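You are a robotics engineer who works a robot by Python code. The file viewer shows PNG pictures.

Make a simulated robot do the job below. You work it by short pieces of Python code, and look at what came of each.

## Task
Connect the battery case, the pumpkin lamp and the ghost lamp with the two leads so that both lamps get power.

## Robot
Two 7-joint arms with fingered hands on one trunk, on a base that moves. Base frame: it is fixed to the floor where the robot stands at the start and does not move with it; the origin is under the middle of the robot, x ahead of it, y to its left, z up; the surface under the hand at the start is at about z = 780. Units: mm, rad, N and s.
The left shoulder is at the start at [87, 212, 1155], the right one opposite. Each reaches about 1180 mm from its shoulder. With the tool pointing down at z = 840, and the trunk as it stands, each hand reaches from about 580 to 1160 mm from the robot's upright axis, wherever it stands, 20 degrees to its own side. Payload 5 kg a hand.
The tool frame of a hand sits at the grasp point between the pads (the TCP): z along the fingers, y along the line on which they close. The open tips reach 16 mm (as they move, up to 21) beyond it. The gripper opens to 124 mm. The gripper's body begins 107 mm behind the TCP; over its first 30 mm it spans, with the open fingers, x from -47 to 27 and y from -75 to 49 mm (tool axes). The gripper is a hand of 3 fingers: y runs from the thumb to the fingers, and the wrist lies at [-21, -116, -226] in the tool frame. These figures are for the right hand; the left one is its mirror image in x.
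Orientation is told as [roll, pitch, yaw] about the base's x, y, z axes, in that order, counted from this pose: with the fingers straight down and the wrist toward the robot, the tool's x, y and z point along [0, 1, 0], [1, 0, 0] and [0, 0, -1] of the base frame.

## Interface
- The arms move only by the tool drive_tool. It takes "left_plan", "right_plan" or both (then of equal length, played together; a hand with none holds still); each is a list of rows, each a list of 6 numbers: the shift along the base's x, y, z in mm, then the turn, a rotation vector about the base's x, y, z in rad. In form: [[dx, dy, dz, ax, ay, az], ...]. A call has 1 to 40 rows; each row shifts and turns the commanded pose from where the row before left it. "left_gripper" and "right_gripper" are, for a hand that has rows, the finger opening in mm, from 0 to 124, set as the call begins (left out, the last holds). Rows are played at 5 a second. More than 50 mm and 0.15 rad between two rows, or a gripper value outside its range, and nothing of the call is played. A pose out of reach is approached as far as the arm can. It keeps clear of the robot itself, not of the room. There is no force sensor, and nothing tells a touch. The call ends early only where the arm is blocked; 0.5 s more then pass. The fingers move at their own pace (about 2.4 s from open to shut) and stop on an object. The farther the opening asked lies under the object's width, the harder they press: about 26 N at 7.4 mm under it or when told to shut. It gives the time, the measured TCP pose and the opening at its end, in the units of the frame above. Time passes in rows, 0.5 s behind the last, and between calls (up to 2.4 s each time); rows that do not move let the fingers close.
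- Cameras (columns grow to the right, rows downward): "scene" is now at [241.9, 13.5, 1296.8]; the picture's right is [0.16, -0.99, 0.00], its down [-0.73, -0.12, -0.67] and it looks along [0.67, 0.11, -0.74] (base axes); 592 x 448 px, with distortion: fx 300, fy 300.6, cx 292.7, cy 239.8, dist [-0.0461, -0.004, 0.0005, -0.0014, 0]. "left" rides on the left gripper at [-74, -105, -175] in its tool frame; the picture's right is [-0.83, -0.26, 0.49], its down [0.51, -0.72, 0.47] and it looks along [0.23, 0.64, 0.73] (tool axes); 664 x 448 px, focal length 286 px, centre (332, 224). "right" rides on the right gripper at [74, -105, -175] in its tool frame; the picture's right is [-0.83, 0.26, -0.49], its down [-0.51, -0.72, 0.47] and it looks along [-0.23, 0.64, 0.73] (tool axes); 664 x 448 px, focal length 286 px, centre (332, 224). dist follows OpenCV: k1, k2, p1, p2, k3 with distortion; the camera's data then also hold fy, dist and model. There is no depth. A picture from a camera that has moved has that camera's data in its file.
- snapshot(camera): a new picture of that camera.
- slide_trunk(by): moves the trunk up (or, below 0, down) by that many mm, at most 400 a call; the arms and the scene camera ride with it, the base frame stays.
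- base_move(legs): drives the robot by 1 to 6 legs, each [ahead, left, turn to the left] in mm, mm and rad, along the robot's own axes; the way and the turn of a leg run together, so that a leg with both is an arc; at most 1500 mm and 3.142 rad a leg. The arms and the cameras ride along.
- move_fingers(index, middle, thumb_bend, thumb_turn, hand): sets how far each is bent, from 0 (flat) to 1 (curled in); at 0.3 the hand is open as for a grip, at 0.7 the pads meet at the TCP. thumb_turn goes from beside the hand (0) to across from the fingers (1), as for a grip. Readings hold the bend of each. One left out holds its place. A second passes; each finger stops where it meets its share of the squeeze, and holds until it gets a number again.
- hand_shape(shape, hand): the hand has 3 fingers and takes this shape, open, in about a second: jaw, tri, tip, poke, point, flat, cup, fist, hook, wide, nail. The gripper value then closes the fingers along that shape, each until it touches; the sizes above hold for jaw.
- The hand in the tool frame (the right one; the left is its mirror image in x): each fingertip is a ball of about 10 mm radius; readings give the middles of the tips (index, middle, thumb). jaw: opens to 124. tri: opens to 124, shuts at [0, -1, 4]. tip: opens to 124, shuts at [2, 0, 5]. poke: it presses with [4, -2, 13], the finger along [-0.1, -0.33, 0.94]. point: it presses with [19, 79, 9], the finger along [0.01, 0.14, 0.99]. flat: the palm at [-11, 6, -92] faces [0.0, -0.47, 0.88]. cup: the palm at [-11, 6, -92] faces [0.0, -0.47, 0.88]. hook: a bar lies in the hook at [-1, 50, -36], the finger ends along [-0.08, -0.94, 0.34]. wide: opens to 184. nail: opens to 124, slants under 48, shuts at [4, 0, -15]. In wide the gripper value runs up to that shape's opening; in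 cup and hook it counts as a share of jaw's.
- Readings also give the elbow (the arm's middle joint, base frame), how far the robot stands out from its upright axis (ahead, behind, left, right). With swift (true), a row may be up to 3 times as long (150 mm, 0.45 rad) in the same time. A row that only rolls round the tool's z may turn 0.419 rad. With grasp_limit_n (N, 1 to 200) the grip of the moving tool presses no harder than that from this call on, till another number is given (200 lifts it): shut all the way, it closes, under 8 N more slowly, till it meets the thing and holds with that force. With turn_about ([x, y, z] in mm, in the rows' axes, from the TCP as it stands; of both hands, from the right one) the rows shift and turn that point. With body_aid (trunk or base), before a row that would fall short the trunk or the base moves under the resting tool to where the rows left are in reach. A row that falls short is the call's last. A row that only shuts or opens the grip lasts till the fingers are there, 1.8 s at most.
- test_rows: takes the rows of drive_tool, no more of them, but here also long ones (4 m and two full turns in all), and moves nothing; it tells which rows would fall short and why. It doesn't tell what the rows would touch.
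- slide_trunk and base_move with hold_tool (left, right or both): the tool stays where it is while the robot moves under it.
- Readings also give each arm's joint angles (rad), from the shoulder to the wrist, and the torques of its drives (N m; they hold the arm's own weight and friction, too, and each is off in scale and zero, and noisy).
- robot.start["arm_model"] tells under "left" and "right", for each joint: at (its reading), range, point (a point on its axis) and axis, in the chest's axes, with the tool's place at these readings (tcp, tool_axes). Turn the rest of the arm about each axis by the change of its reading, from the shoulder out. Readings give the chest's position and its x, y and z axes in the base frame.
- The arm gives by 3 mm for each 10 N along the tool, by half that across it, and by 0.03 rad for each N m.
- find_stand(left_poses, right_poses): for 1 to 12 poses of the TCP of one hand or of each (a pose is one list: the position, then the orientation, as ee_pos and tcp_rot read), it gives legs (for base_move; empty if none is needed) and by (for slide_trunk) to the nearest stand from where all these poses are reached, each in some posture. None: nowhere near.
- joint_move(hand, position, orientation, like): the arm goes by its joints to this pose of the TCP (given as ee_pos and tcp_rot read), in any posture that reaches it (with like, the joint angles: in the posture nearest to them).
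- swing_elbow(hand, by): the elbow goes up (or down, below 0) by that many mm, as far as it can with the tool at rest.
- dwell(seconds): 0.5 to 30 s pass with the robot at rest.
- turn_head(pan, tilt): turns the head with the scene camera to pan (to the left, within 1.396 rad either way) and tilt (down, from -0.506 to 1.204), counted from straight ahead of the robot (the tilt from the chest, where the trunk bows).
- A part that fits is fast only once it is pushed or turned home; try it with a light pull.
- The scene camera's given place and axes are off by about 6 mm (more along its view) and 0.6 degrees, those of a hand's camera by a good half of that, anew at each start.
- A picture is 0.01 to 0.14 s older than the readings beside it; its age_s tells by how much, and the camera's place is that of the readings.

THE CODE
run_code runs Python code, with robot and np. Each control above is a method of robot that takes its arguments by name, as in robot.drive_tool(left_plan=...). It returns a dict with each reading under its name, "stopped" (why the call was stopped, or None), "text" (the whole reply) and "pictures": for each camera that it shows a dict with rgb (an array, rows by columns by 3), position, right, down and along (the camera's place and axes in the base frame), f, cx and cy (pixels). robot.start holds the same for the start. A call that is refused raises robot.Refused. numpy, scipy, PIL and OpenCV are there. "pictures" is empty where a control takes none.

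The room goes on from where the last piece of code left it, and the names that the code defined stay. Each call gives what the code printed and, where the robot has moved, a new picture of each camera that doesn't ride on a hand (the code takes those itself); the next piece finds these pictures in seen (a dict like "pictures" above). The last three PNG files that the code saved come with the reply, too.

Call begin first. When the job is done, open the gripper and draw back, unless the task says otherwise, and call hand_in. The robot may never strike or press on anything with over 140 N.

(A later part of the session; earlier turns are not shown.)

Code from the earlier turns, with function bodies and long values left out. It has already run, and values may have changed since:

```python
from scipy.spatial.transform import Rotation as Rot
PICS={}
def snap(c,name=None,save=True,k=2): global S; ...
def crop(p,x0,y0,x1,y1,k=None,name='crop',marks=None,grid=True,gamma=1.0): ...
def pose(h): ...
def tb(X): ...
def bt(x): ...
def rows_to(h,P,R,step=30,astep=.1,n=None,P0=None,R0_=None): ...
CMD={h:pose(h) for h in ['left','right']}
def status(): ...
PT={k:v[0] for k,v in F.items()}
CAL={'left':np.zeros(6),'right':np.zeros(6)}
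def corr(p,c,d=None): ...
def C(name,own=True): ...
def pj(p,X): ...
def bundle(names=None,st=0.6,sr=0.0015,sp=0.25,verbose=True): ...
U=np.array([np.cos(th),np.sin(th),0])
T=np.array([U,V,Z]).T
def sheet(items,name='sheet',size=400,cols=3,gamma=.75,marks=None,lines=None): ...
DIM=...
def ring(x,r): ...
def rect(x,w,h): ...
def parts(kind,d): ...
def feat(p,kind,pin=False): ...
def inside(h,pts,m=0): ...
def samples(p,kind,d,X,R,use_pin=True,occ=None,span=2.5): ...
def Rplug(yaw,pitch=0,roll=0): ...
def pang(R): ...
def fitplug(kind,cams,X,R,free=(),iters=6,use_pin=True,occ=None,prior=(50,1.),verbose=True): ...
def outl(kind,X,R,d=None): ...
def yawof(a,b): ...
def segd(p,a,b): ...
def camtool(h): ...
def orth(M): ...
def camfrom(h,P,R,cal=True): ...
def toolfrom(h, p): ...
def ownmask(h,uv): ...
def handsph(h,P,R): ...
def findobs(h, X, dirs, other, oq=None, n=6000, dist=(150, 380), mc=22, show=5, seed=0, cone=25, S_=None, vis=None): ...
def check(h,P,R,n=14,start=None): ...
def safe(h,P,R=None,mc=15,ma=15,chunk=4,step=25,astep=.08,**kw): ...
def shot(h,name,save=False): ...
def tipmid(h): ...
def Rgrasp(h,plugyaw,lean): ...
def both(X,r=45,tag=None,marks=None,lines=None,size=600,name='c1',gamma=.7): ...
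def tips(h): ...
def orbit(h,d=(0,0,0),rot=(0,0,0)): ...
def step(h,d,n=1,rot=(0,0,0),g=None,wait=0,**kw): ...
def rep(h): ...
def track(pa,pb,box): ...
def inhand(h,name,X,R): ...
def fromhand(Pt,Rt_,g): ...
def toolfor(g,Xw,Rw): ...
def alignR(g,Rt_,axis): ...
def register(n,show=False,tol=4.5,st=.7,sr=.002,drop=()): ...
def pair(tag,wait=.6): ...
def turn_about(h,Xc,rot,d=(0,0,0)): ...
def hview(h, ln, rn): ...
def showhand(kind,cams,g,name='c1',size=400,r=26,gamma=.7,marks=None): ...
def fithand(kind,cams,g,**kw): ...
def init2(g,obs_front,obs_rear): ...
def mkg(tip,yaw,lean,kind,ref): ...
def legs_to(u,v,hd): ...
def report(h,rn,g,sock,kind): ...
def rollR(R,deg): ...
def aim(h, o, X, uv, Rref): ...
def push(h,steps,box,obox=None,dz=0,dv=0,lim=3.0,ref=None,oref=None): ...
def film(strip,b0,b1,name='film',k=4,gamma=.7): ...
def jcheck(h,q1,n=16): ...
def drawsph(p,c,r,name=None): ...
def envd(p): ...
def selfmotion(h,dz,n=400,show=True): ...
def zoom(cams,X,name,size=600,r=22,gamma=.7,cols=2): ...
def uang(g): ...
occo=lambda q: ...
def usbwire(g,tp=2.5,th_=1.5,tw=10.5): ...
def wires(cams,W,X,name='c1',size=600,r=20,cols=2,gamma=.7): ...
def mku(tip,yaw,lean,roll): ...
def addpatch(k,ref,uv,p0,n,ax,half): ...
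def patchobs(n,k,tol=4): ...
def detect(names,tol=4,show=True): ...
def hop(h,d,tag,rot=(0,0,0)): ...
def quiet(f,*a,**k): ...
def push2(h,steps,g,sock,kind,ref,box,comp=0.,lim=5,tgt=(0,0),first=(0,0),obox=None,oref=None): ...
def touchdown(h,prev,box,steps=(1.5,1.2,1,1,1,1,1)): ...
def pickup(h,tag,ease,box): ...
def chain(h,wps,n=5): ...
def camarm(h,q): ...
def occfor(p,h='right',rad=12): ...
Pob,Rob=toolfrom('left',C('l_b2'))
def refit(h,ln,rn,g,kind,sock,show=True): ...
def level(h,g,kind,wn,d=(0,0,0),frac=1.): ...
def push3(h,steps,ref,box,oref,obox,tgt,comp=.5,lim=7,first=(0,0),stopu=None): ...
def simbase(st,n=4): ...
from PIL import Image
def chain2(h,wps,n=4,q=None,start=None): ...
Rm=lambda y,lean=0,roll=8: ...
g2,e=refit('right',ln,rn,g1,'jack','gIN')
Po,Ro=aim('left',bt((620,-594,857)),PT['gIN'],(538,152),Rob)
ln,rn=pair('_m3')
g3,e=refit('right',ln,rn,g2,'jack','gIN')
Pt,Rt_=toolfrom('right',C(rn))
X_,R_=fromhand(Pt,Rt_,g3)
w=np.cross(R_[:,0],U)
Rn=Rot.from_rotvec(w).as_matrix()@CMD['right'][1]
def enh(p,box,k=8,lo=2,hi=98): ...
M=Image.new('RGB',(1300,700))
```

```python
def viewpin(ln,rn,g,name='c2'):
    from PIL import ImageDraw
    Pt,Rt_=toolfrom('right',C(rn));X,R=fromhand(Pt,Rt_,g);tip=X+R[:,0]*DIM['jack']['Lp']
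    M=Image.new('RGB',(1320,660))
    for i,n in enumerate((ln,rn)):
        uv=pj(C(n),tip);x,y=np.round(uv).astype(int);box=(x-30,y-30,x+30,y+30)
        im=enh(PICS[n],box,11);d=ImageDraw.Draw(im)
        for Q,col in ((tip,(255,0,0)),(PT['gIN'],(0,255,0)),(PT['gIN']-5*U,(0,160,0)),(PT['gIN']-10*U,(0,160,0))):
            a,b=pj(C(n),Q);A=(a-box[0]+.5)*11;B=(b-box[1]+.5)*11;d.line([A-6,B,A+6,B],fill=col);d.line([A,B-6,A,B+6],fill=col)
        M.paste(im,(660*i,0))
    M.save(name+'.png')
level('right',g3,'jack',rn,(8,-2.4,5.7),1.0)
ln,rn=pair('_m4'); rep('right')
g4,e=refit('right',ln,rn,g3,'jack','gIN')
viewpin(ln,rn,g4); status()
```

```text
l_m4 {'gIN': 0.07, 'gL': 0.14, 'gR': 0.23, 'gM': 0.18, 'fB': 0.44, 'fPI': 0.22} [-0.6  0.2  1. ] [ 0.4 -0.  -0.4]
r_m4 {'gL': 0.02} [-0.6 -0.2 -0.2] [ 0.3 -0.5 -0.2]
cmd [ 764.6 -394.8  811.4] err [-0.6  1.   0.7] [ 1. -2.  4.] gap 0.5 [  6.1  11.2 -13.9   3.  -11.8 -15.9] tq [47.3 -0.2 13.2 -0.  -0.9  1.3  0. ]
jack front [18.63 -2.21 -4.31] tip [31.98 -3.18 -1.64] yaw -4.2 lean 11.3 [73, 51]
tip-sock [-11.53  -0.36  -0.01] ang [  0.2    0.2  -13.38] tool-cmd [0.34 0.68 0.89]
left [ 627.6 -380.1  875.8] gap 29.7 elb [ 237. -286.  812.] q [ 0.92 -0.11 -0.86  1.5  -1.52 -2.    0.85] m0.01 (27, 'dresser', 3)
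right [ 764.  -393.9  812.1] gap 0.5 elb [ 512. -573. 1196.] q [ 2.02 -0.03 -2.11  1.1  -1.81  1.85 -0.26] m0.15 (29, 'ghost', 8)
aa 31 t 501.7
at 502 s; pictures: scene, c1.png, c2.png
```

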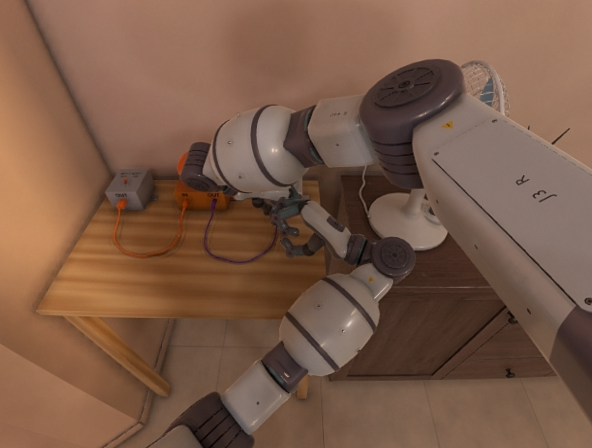

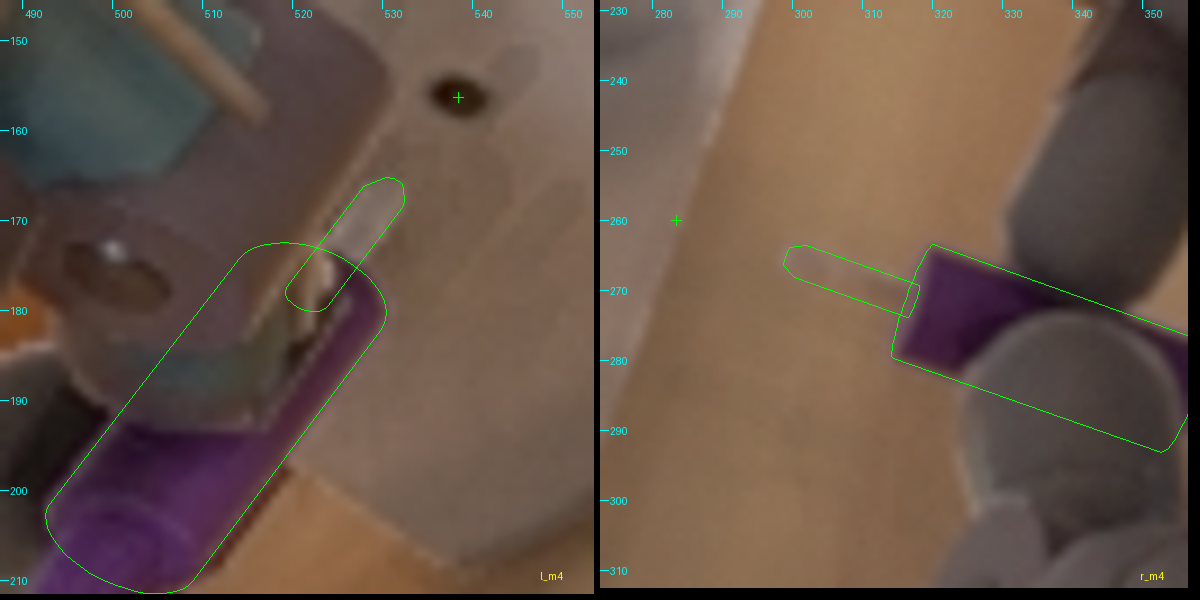

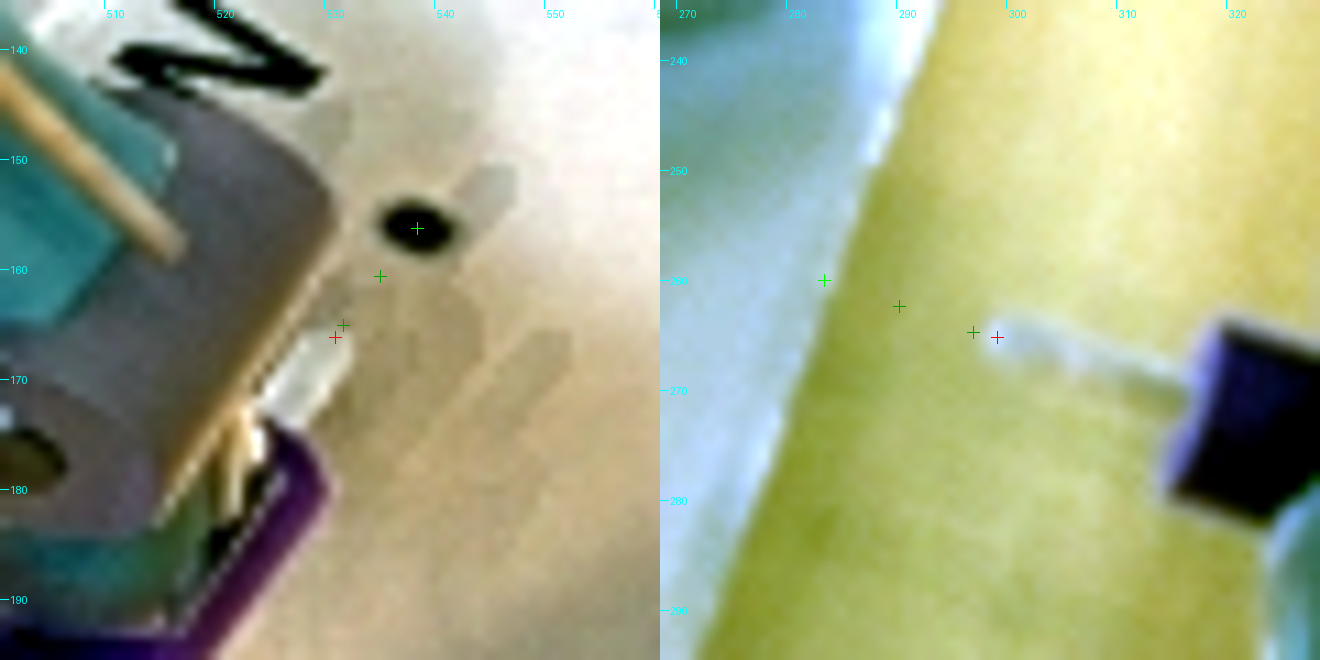

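```python
step('right',(8.5,0.2,0),3,wait=1)
ln,rn=pair('_m5'); rep('right')
g5,e=refit('right',ln,rn,g4,'jack','gIN')
viewpin(ln,rn,g5)
```

```text
l_m5 {'gIN': 0.02, 'gL': 0.19, 'gR': 0.19, 'gM': 0.17, 'fB': 0.43, 'fPI': 0.22} [-0.6  0.5  0.8] [ 0.7  0.1 -0.9]
r_m5 {'gL': 0.02} [-0.7  0.3  0.1] [-0.4 -0.6 -0.3]
cmd [ 773.1 -394.6  811.4] err [-0.3  2.4  1.5] [ 0. -2.  4.] gap 0.5 [  6.1  11.2 -13.9   3.  -11.8 -15.9] tq [47.3 -2.4 13.8  1.4 -1.   1.4  0.1]
jack front [18.78 -2.36 -4.62] tip [32.12 -3.33 -1.9 ] yaw -4.2 lean 11.5 [66, 61]
tip-sock [-2.84  1.3  -0.01] ang [  0.11  -0.05 -13.44] tool-cmd [0.44 1.95 0.67]
at 503 s; pictures: scene, c1.png, c2.png
```

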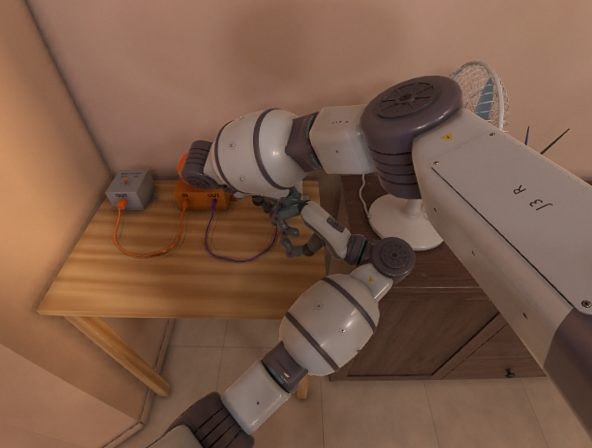

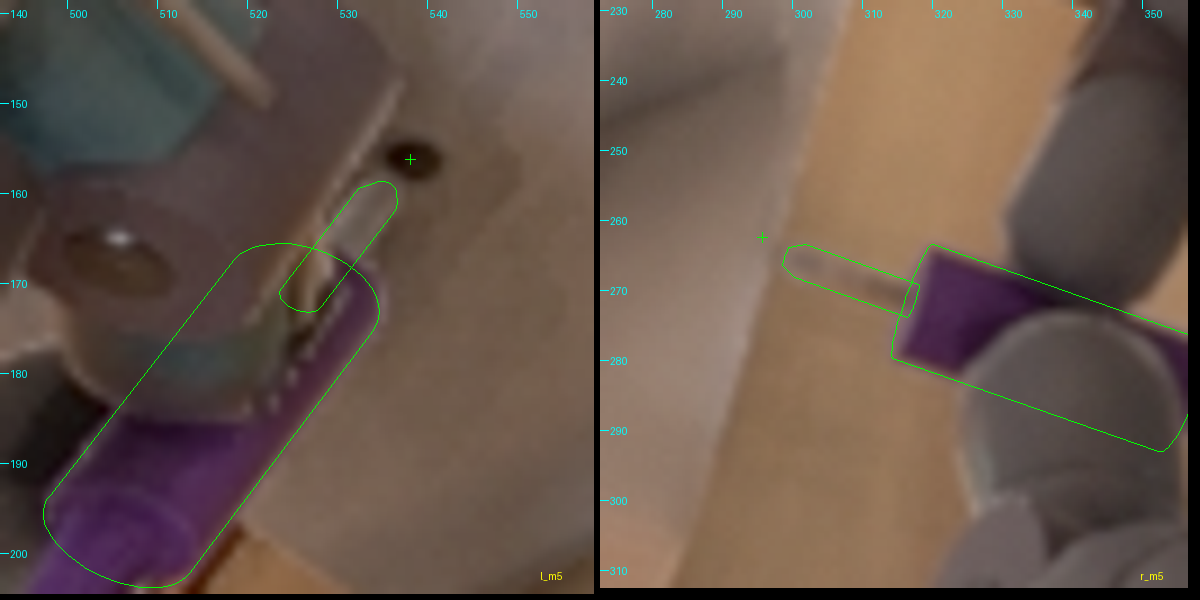

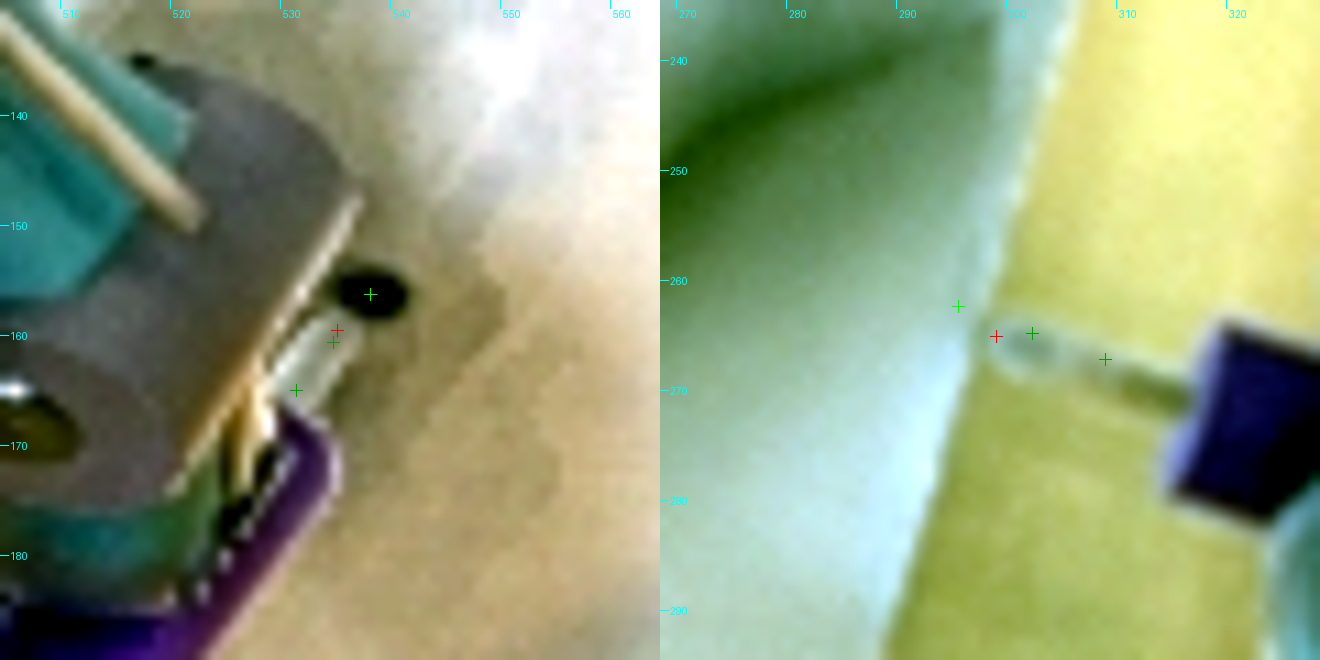

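```python
step('right',(1.2,-1.3,0),1,wait=1)
l5=ln
ln,rn=pair('_m6'); rep('right')
print('left track',track(PICS[l5],PICS[ln],(500,160,537,202)))
g6,e=refit('right',ln,rn,g5,'jack','gIN')
viewpin(ln,rn,g6)
J=np.array([pj(C(ln),PT['gIN']+bt(d))-pj(C(ln),PT['gIN']) for d in np.eye(3)]);print('left px per mm u,v,z',J.round(2))
J=np.array([pj(C(rn),PT['gIN']+bt(d))-pj(C(rn),PT['gIN']) for d in np.eye(3)]);print('right px per mm u,v,z',J.round(2), tb(C(rn)['position']))
```

```text
l_m6 {'gIN': 0.4, 'gL': 0.17, 'gR': 0.26, 'gM': 0.04, 'fB': 0.44, 'fPO': 0.19, 'fPI': 0.12} [-1.1  0.7  0.9] [1.7 0.8 1. ]
r_m6 {'gL': 0.01} [-0.2  0.2  0.1] [-0.3 -0.1 -0.1]
cmd [ 774.3 -395.9  811.4] err [1.2 1.  1.6] [ 1. -2.  4.] gap 0.5 [  6.1  11.2 -13.9   3.  -11.8 -15.9] tq [47.9 -2.5 13.3  0.9 -1.   1.2  0. ]
left track [ 1.97 -2.27  0.96]
jack front [18.82 -2.56 -4.84] tip [32.17 -3.53 -2.1 ] yaw -4.2 lean 11.6 [60, 51]
tip-sock [-1.26 -0.28  0.23] ang [  0.04  -0.12 -13.38] tool-cmd [0.8  1.47 0.75]
left px per mm u,v,z [[ 0.66 -0.87]
 [-0.84  0.67]
 [-1.16 -0.74]]
right px per mm u,v,z [[-1.35 -0.48]
 [-0.31  1.03]
 [ 0.4  -0.9 ]] [ 820.885 -253.21   969.564]
at 504 s; pictures: scene, c1.png, c2.png
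```

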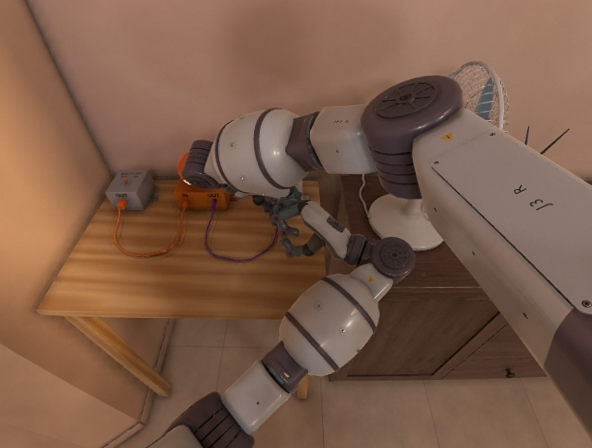

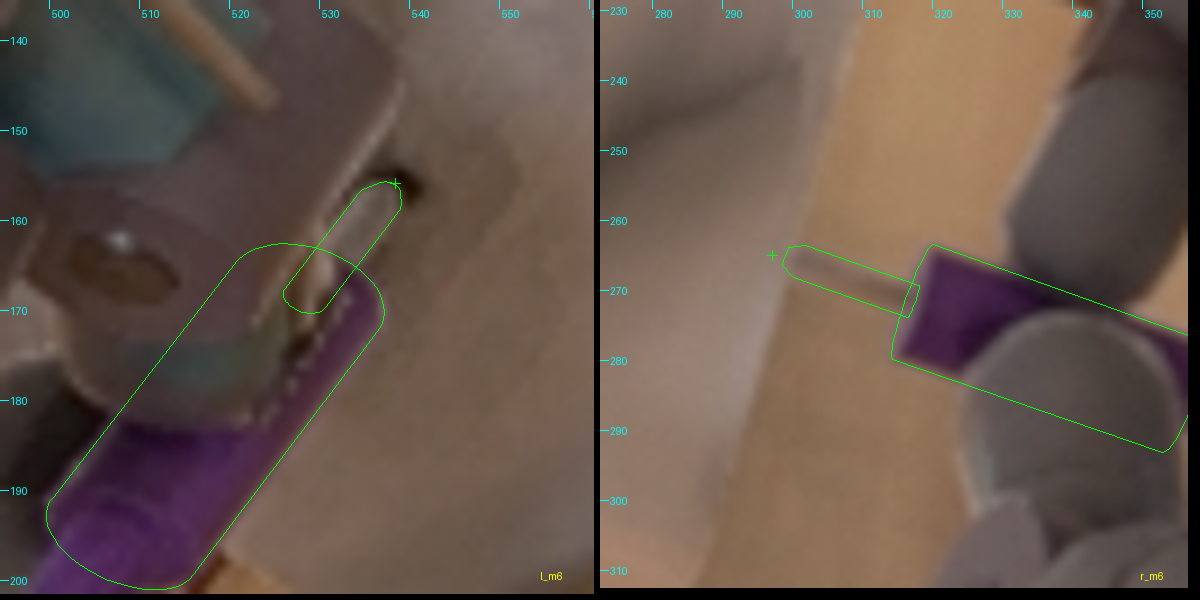

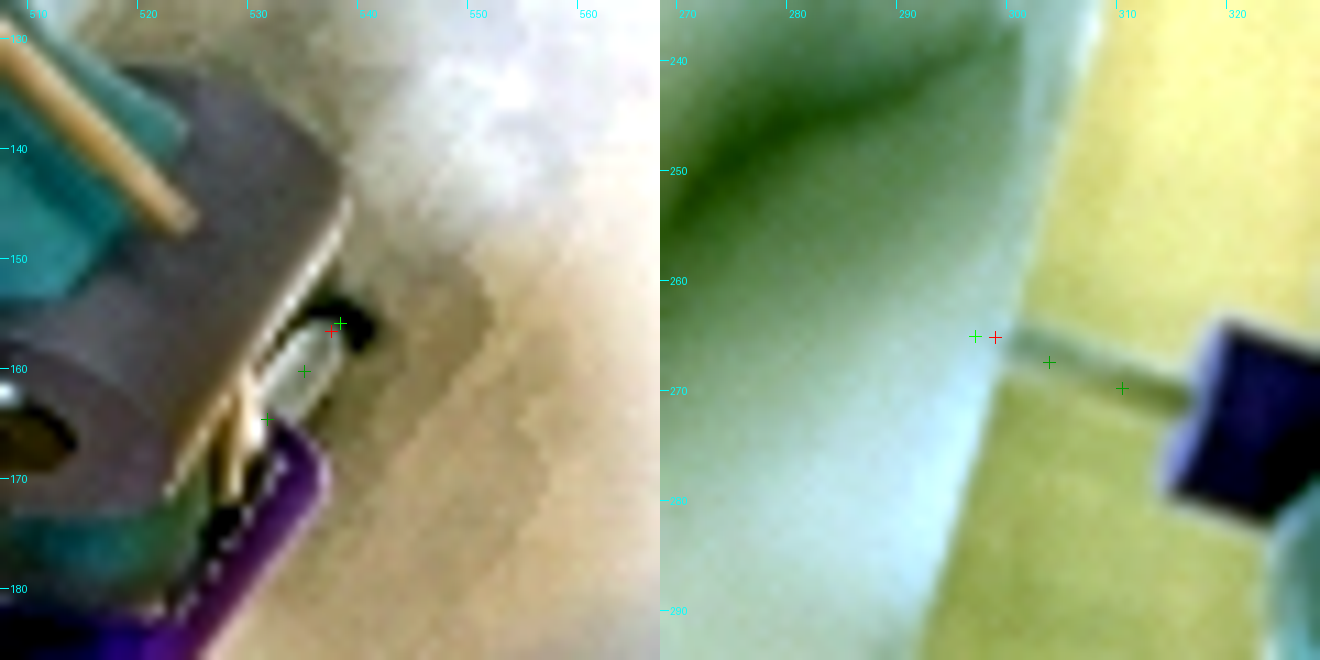

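```python
ref=PICS[rn];oref=PICS[ln];box=(316,260,332,284);obox=(500,183,528,203)
P0_=tb((pose('right')[0]+toolfrom('right',corr(ref,CAL['right']))[0])/2);print(P0_)
tgt=(P0_[1]+.1,P0_[2]-.15)
strip=push3('right',[1.5,1.5,1.5,1.5],ref,box,oref,obox,tgt,comp=.5,lim=4)
film(strip,(285,245,365,300),(495,135,565,205),k=5)
```

```text
[ 775.242 -394.725  812.723]
cmd [ 775.8 -395.9  811.4] tool [ 775.7 -395.3  813.6] lag [-0.1  0.6  2.2] own [ 0.07 -0.02  1.  ] obs [ 0.44 -0.65  0.97] tq [-1.   1.2 -0. ]
cmd [ 777.3 -395.6  810.9] tool [ 777.4 -394.   812.9] lag [0.1 1.6 2.1] own [0.02 0.07 1.  ] obs [ 0.6  -0.77  0.94] tq [-1.1  1.2 -0. ]
cmd [ 778.8 -395.9  810.7] tool [ 778.  -394.6  811.8] lag [-0.8  1.4  1.2] own [0.29 0.05 1.  ] obs [ 3.36 -2.37  0.92] tq [-1.1  1.2  0.1]
cmd [ 780.3 -396.   811. ] tool [ 780.  -394.   811.1] lag [-0.3  1.9  0. ] own [0.33 0.12 0.99] obs [ 4.76 -3.97  0.9 ] tq [-1.5  0.8  0.1]
at 506 s; pictures: scene, film.png
```

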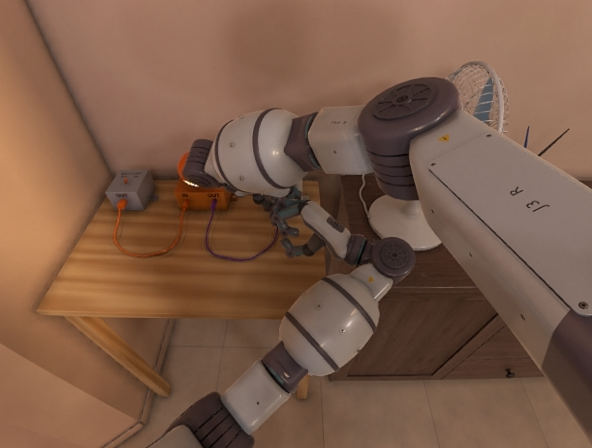

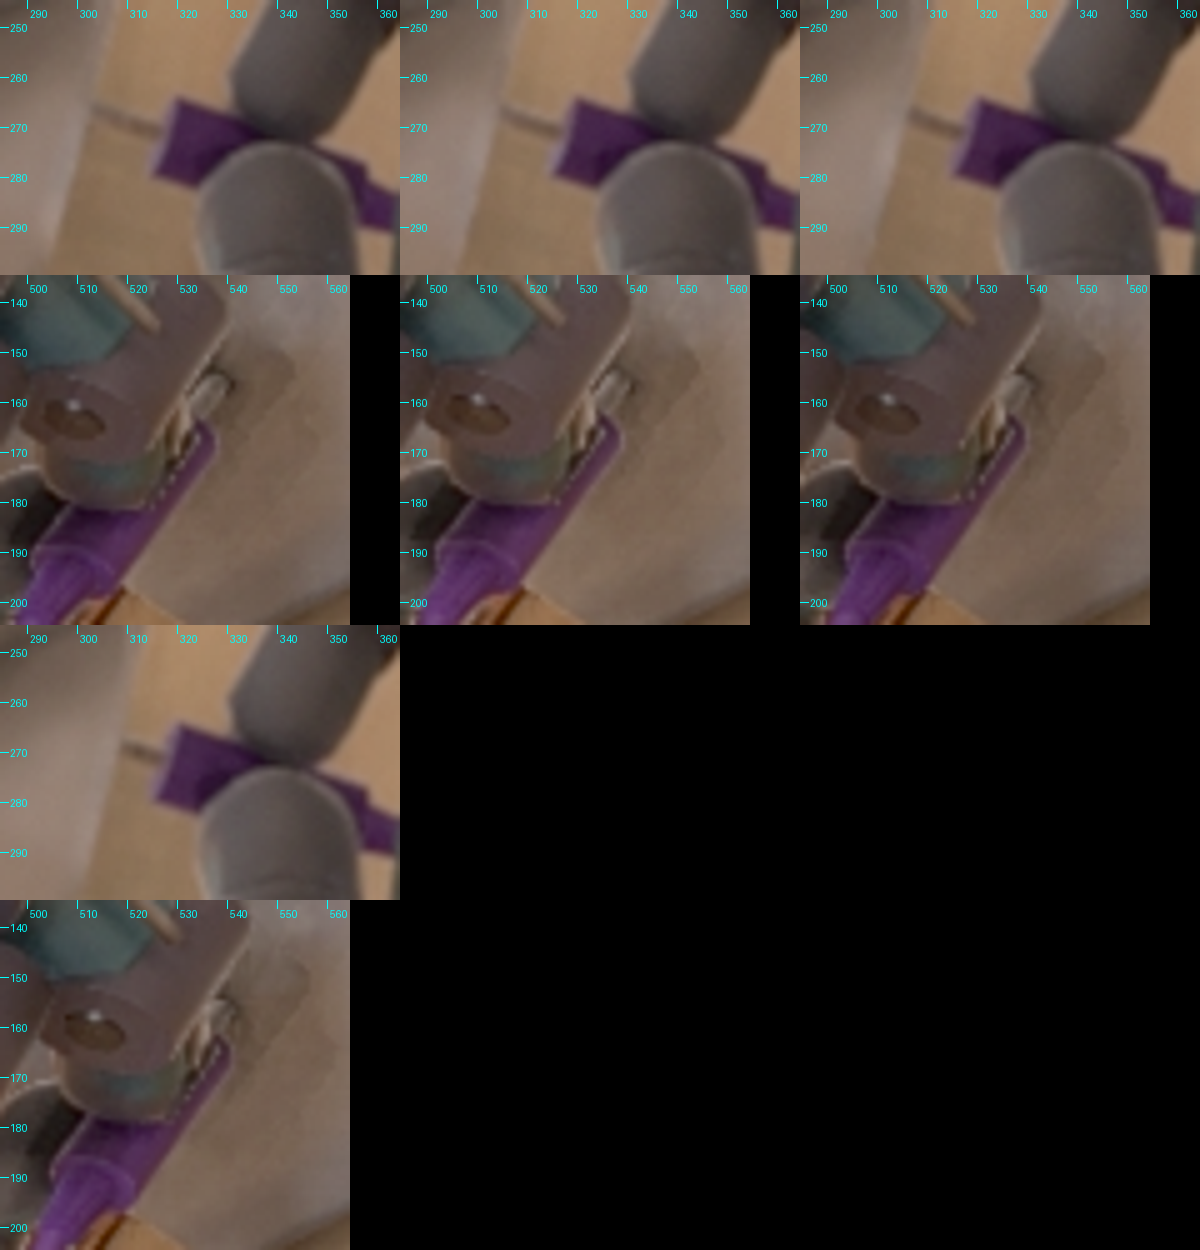

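```python
strip=push3('right',[1.5]*6,ref,box,oref,obox,tgt,comp=.4,lim=4.5,first=(-.3,.5))
film(strip,(285,245,365,300),(495,135,565,205),k=5); rep('right')
```

```text
cmd [ 781.8 -396.3  811.5] tool [ 781.1 -393.9  812.6] lag [-0.7  2.4  1.1] own [0.73 0.78 0.98] obs [ 5.89 -6.98  0.91] tq [-1.6  1.3 -0. ]
cmd [ 783.3 -396.5  811.5] tool [ 782.9 -394.6  813.3] lag [-0.3  1.9  1.8] own [1.31 1.27 0.97] obs [ 6.46 -7.76  0.91] tq [-2.   0.7  0.2]
cmd [ 784.8 -396.5  811.2] tool [ 784.1 -395.4  813.1] lag [-0.7  1.2  1.8] own [1.39 1.16 0.96] obs [ 7.61 -8.91  0.91] tq [-1.7  0.7  0. ]
cmd [ 786.3 -396.3  811. ] tool [ 784.6 -395.1  812.6] lag [-1.7  1.1  1.5] own [1.61 0.9  0.96] obs [ 8.79 -8.95  0.91] tq [-1.8  0.6 -0.1]
cmd [ 787.8 -396.1  811.1] tool [ 786.2 -395.   812.1] lag [-1.6  1.1  1.1] own [1.41 0.77 0.96] obs [  8.31 -10.1    0.9 ] tq [-2.4  0.6  0.1]
cmd [ 789.3 -395.9  811.2] tool [ 786.7 -394.5  812.5] lag [-2.6  1.4  1.2] own [1.73 0.72 0.95] obs [  9.41 -10.42   0.91] tq [-3.  -0.2  0.2]
cmd [ 789.3 -395.9  811.2] err [-2.9  0.9  1.2] [ 1. -1.  3.] gap 0.3 [  6.1  11.2 -13.9   0.6 -11.4 -15.8] tq [51.5 -1.1 14.2 -2.  -3.  -0.2  0.2]
at 510 s; pictures: scene, film.png
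```

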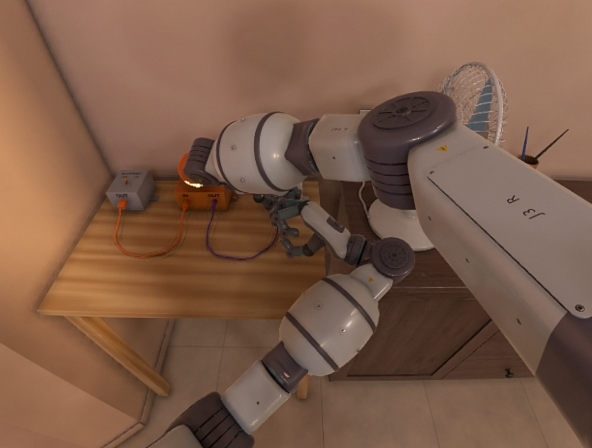

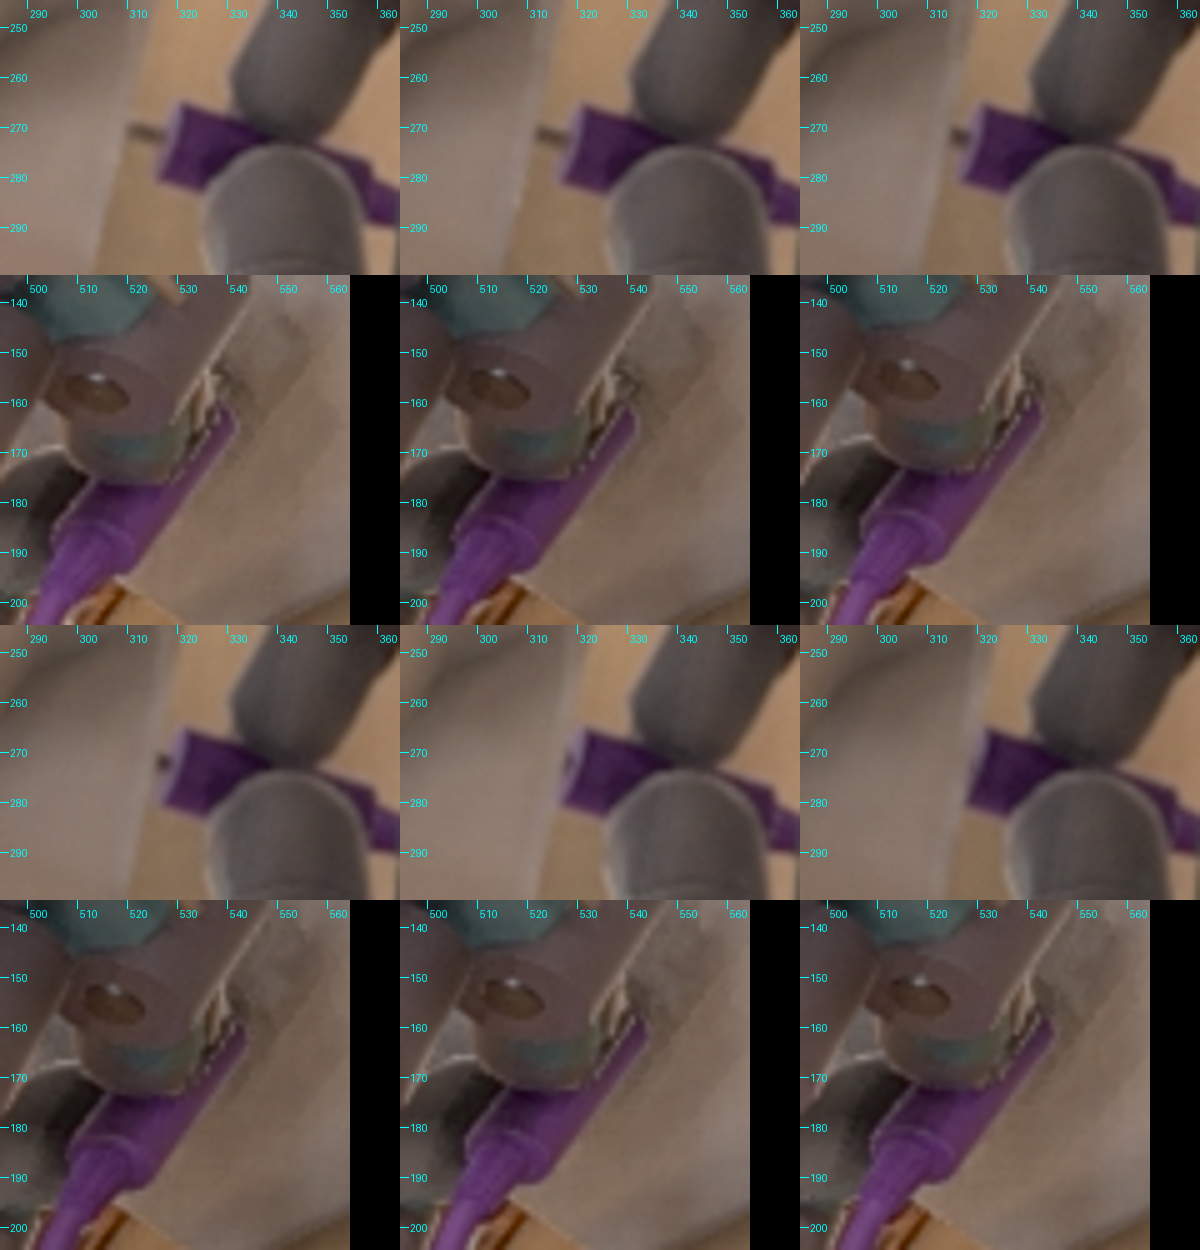

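```python
strip=push3('right',[1.5]*5,ref,box,oref,obox,tgt,comp=.4,lim=5.2,stopu=791.8)
film(strip,(285,245,365,300),(495,135,565,205),k=5); rep('right')
Image.fromarray(strip[-1][1]['rgb']).save('c2.png')
```

```text
cmd [ 790.8 -395.9  811.2] tool [ 787.6 -394.   813. ] lag [-3.1  1.9  1.8] own [2.08 1.02 0.93] obs [  9.47 -10.9    0.9 ] tq [-3.2 -0.1  0.2]
cmd [ 792.3 -396.2  811.1] tool [ 789.7 -393.6  812.4] lag [-2.6  2.5  1.3] own [3.68 0.45 0.74] obs [ 11.11 -11.36   0.89] tq [-2.7  0.2  0. ]
cmd [ 793.8 -396.6  811.1] tool [ 790.1 -394.4  811.6] lag [-3.7  2.2  0.4] own [-16.85 -11.04   0.77] obs [ 12.8  -13.4    0.85] tq [-2.9  0.1  0.2]
cmd [ 795.3 -396.7  811.5] tool [ 792.8 -394.7  812. ] lag [-2.5  1.9  0.4] own [-15.3  -10.36   0.77] obs [ 13.69 -15.59   0.86] tq [-3.   0.1  0.2]
limit
cmd [ 795.3 -396.7  811.5] err [-2.2  2.   1.1] [ 1. -1.  3.] gap 0.3 [  6.1  11.2 -13.9   0.6 -11.4 -15.8] tq [52.8  0.4 12.1 -1.6 -3.   0.1  0.2]
at 513 s; pictures: scene, film.png, c2.png
```

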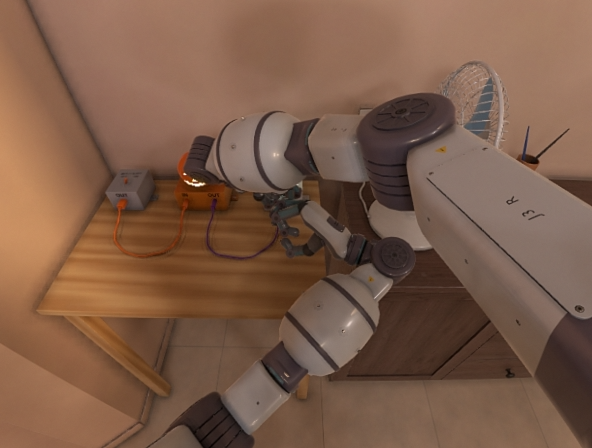

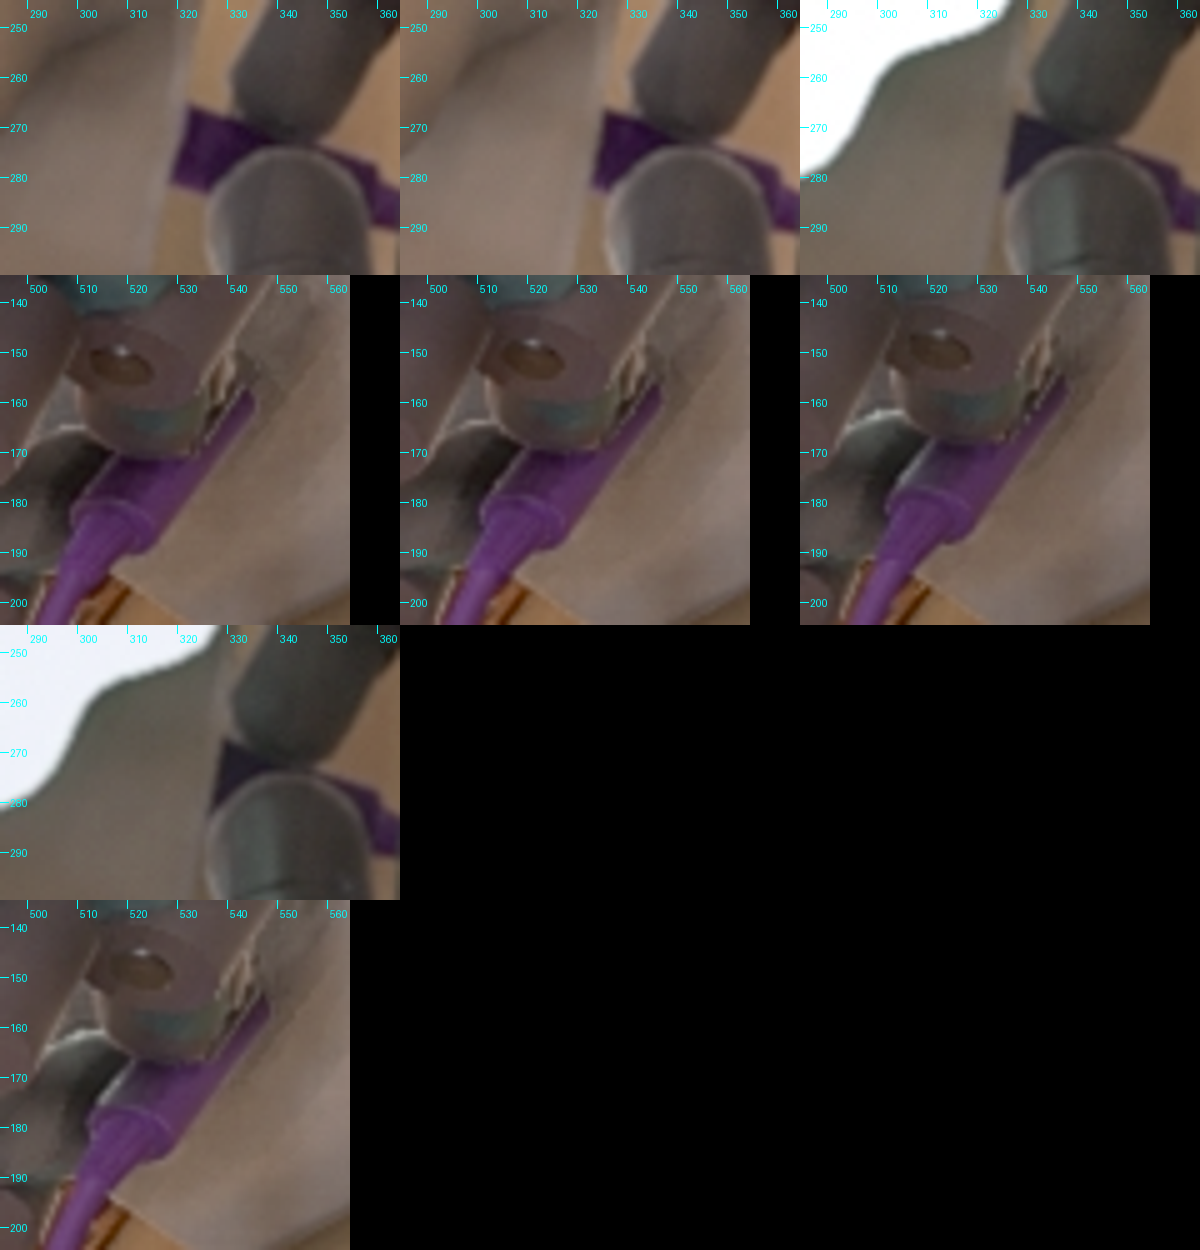

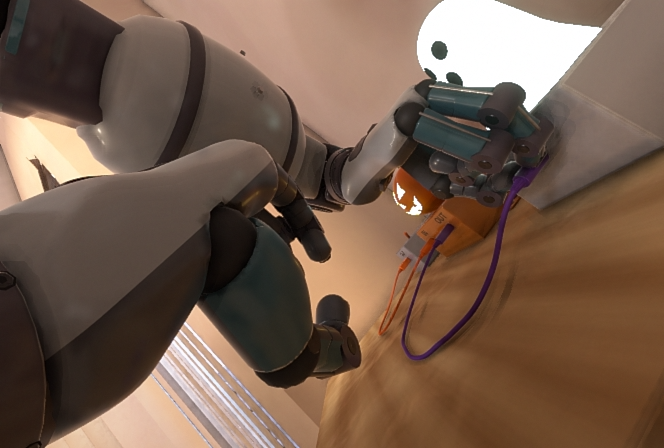

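```python
ref2,oref2=strip[-1]; box2=(345,268,366,294); obox2=(508,168,534,192)
strip=push3('right',[1.2,1.2,1.2],ref2,box2,oref2,obox2,tgt,comp=.3,lim=4.6)
film(strip,(295,245,375,300),(495,135,565,205),k=5); rep('right')
```

```text
cmd [ 796.5 -396.7  811.5] tool [ 792.9 -394.8  812.1] lag [-3.5  1.9  0.6] own [ 0.16 -0.01  0.99] obs [ 0.76 -0.32  0.97] tq [-4.2  0.   0.5]
cmd [ 797.7 -396.6  811.7] tool [ 793.6 -393.6  812.9] lag [-4.1  3.   1.3] own [0.24 0.18 0.99] obs [0.25 0.33 0.97] tq [-4.6 -0.8  0.6]
cmd [ 798.9 -396.9  811.6] tool [ 794.2 -394.4  813.2] lag [-4.7  2.5  1.7] own [1.45 1.56 0.83] obs [ 0.58 -0.07  0.93] tq [-4.2 -0.7  0.3]
limit
cmd [ 798.9 -396.9  811.6] err [-4.7  3.1  1.6] [ 1. -5.  3.] gap 0.0 [  9.1   9.9 -13.4  -0.6 -11.6 -16.2] tq [55.1  2.6 11.8 -4.1 -4.2 -0.7  0.3]
at 514 s; pictures: scene, film.png
```

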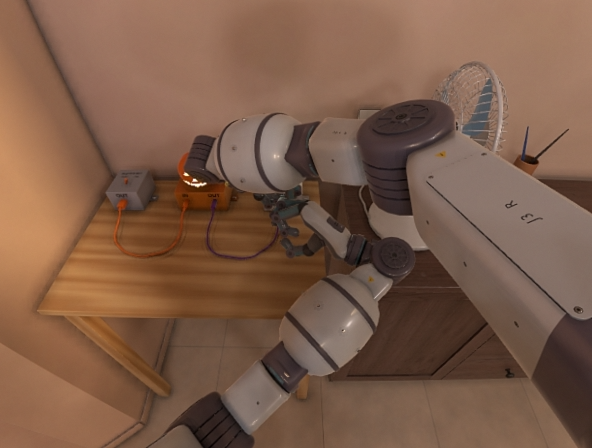

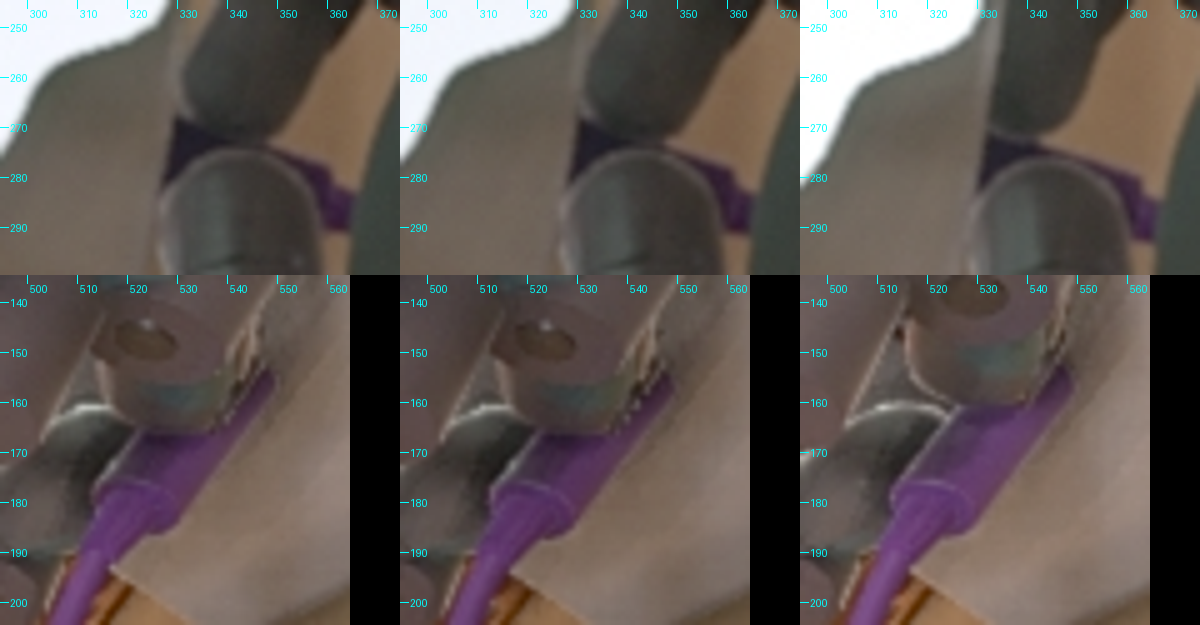

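```python
step('right',(-4,1,0),2,g=26,wait=6); rep('right')
a=snap('left',None,False); ar=snap('right',None,False)
print('plug in observer',track(strip[-1][1],a,(508,172,534,192)))
zt=tb(CMD['right'][1][:,2]); print(zt)
step('right',-zt*20+np.array([-4,0,0]),3,wait=1); rep('right')
b=snap('left',None,False); br=snap('right',None,False)
print('plug in observer',track(strip[-1][1],b,(508,172,534,192)))
film([(ar,a),(br,b)],(285,235,385,310),(480,115,580,205),k=6); status()
```

```text
cmd [ 794.9 -395.9  811.6] err [-0.1  1.5  0.7] [-0.  3. -0.] gap 28.6 [  4.2  23.1 -14.8   2.9 -23.2 -16.5] tq [48.9 -2.2 14.2  1.5 -1.   1.2 -0.1]
plug in observer [-1.81  1.7   0.8 ]
[ 0.197 -0.234 -0.952]
cmd [ 786.9 -391.2  830.6] err [0.7 2.8 0.5] [ 2.  3. -0.] gap 28.6 [  4.9  23.3 -14.8   2.9 -23.2 -16.5] tq [48.4 -3.4 12.6  1.  -1.   1.4 -0.1]
plug in observer [-0.74  0.95  0.49]
left [ 626.1 -379.1  875.9] gap 29.7 elb [ 237. -286.  814.] q [ 0.92 -0.11 -0.86  1.5  -1.52 -2.    0.85] m0.01 (28, 'dresser', 3)
right [ 787.6 -388.4  831.1] gap 28.6 elb [ 506. -576. 1171.] q [ 1.95 -0.02 -1.93  1.02 -1.99  1.95 -0.37] m0.06 (11, 'ghost', 8)
aa 42 t 517.0
at 517 s; pictures: scene, film.png
```

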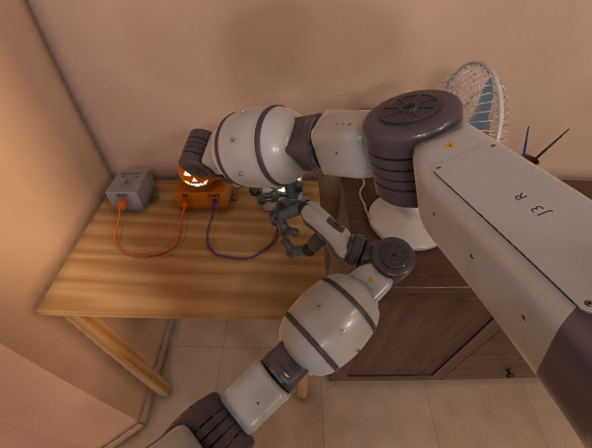

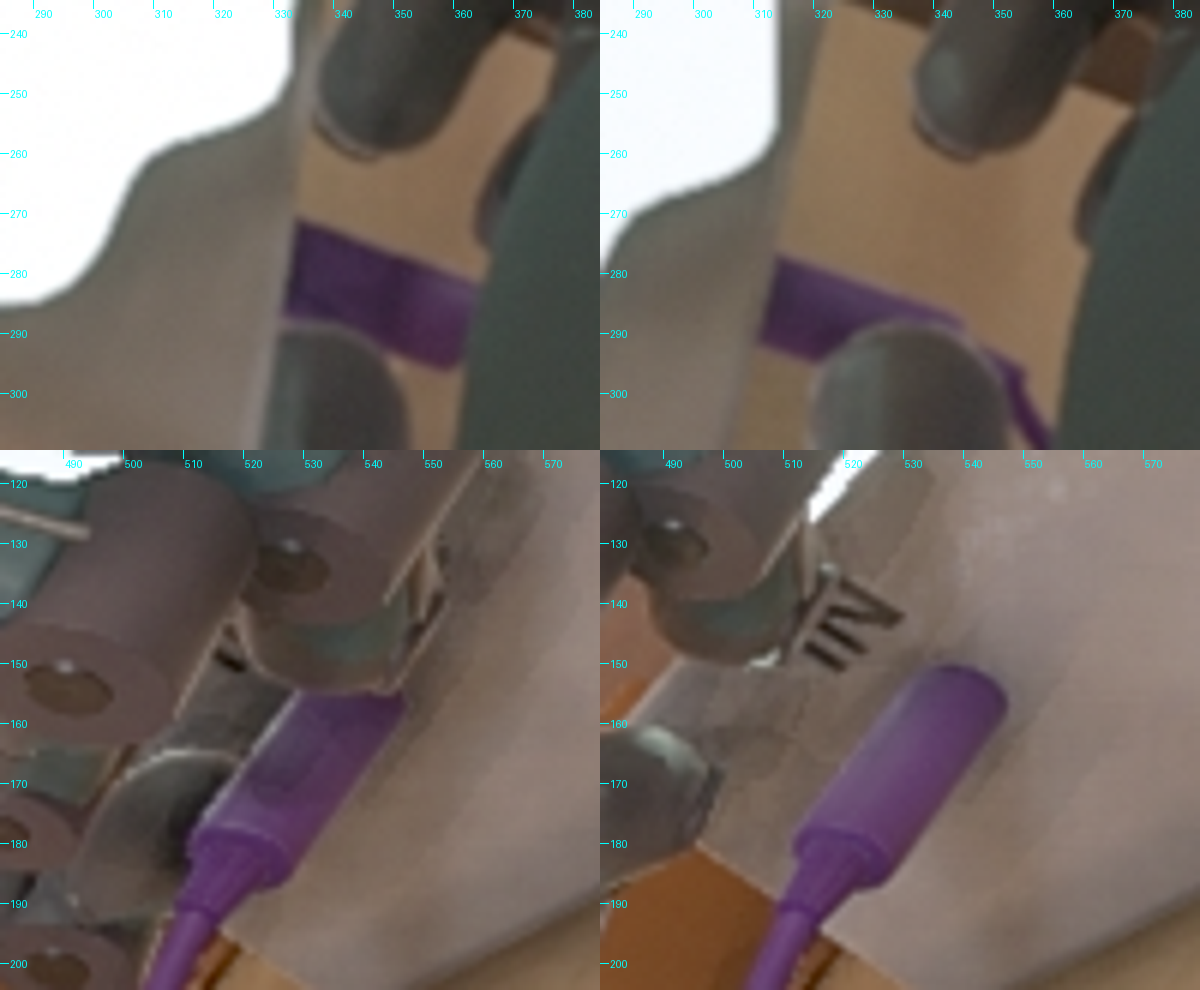

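```python
step('right',(-12,3,12),2,wait=1); status()
ln,rn=pair('_n0')
Rj=T.copy() if np.allclose(T[:,0],U) else None
Xf,Rf,_=fitplug('jack',[ln,rn],PT['gIN'].copy(),Rj,use_pin=False,prior=(2.,.02))
print('front - socket',tb(Xf-PT['gIN']).round(2))
sheet([(ln,PT['gIN']-14*U,30),(rn,PT['gIN']-14*U,30)],'c1',size=650,lines=outl('jack',PT['gIN'],Rj))
Image.fromarray(PICS[ln]['rgb']).save('c2.png')
```

```text
left [ 626.3 -379.2  875.8] gap 29.7 elb [ 238. -287.  811.] q [ 0.92 -0.11 -0.86  1.5  -1.52 -2.    0.85] m0.01 (27, 'dresser', 3)
right [ 776.1 -388.2  842.8] gap 28.6 elb [ 511. -575. 1187.] q [ 2.   -0.01 -1.98  1.08 -1.91  1.94 -0.32] m0.06 (27, 'ghost', 8)
aa 45 t 518.0
l_n0 {'gR': 0.08, 'fB': 0.29, 'fPO': 0.05, 'fPI': 0.28, 'fG': 0.07} [ 0.4 -0.3  0.1] [ 0.6  1.2 -0.2]
r_n0 {'gL': 0.02} [0.1 0.4 0.1] [-0.5  0.2 -0. ]
jack front [ 807.36 -391.32  819.87] ang [ 0.82  0.5  -0.01] {} [(99, 0.23), (67, 0.14)]
front - socket [-0.25 -0.35  0.03]
at 519 s; pictures: scene, c1.png, c2.png
```

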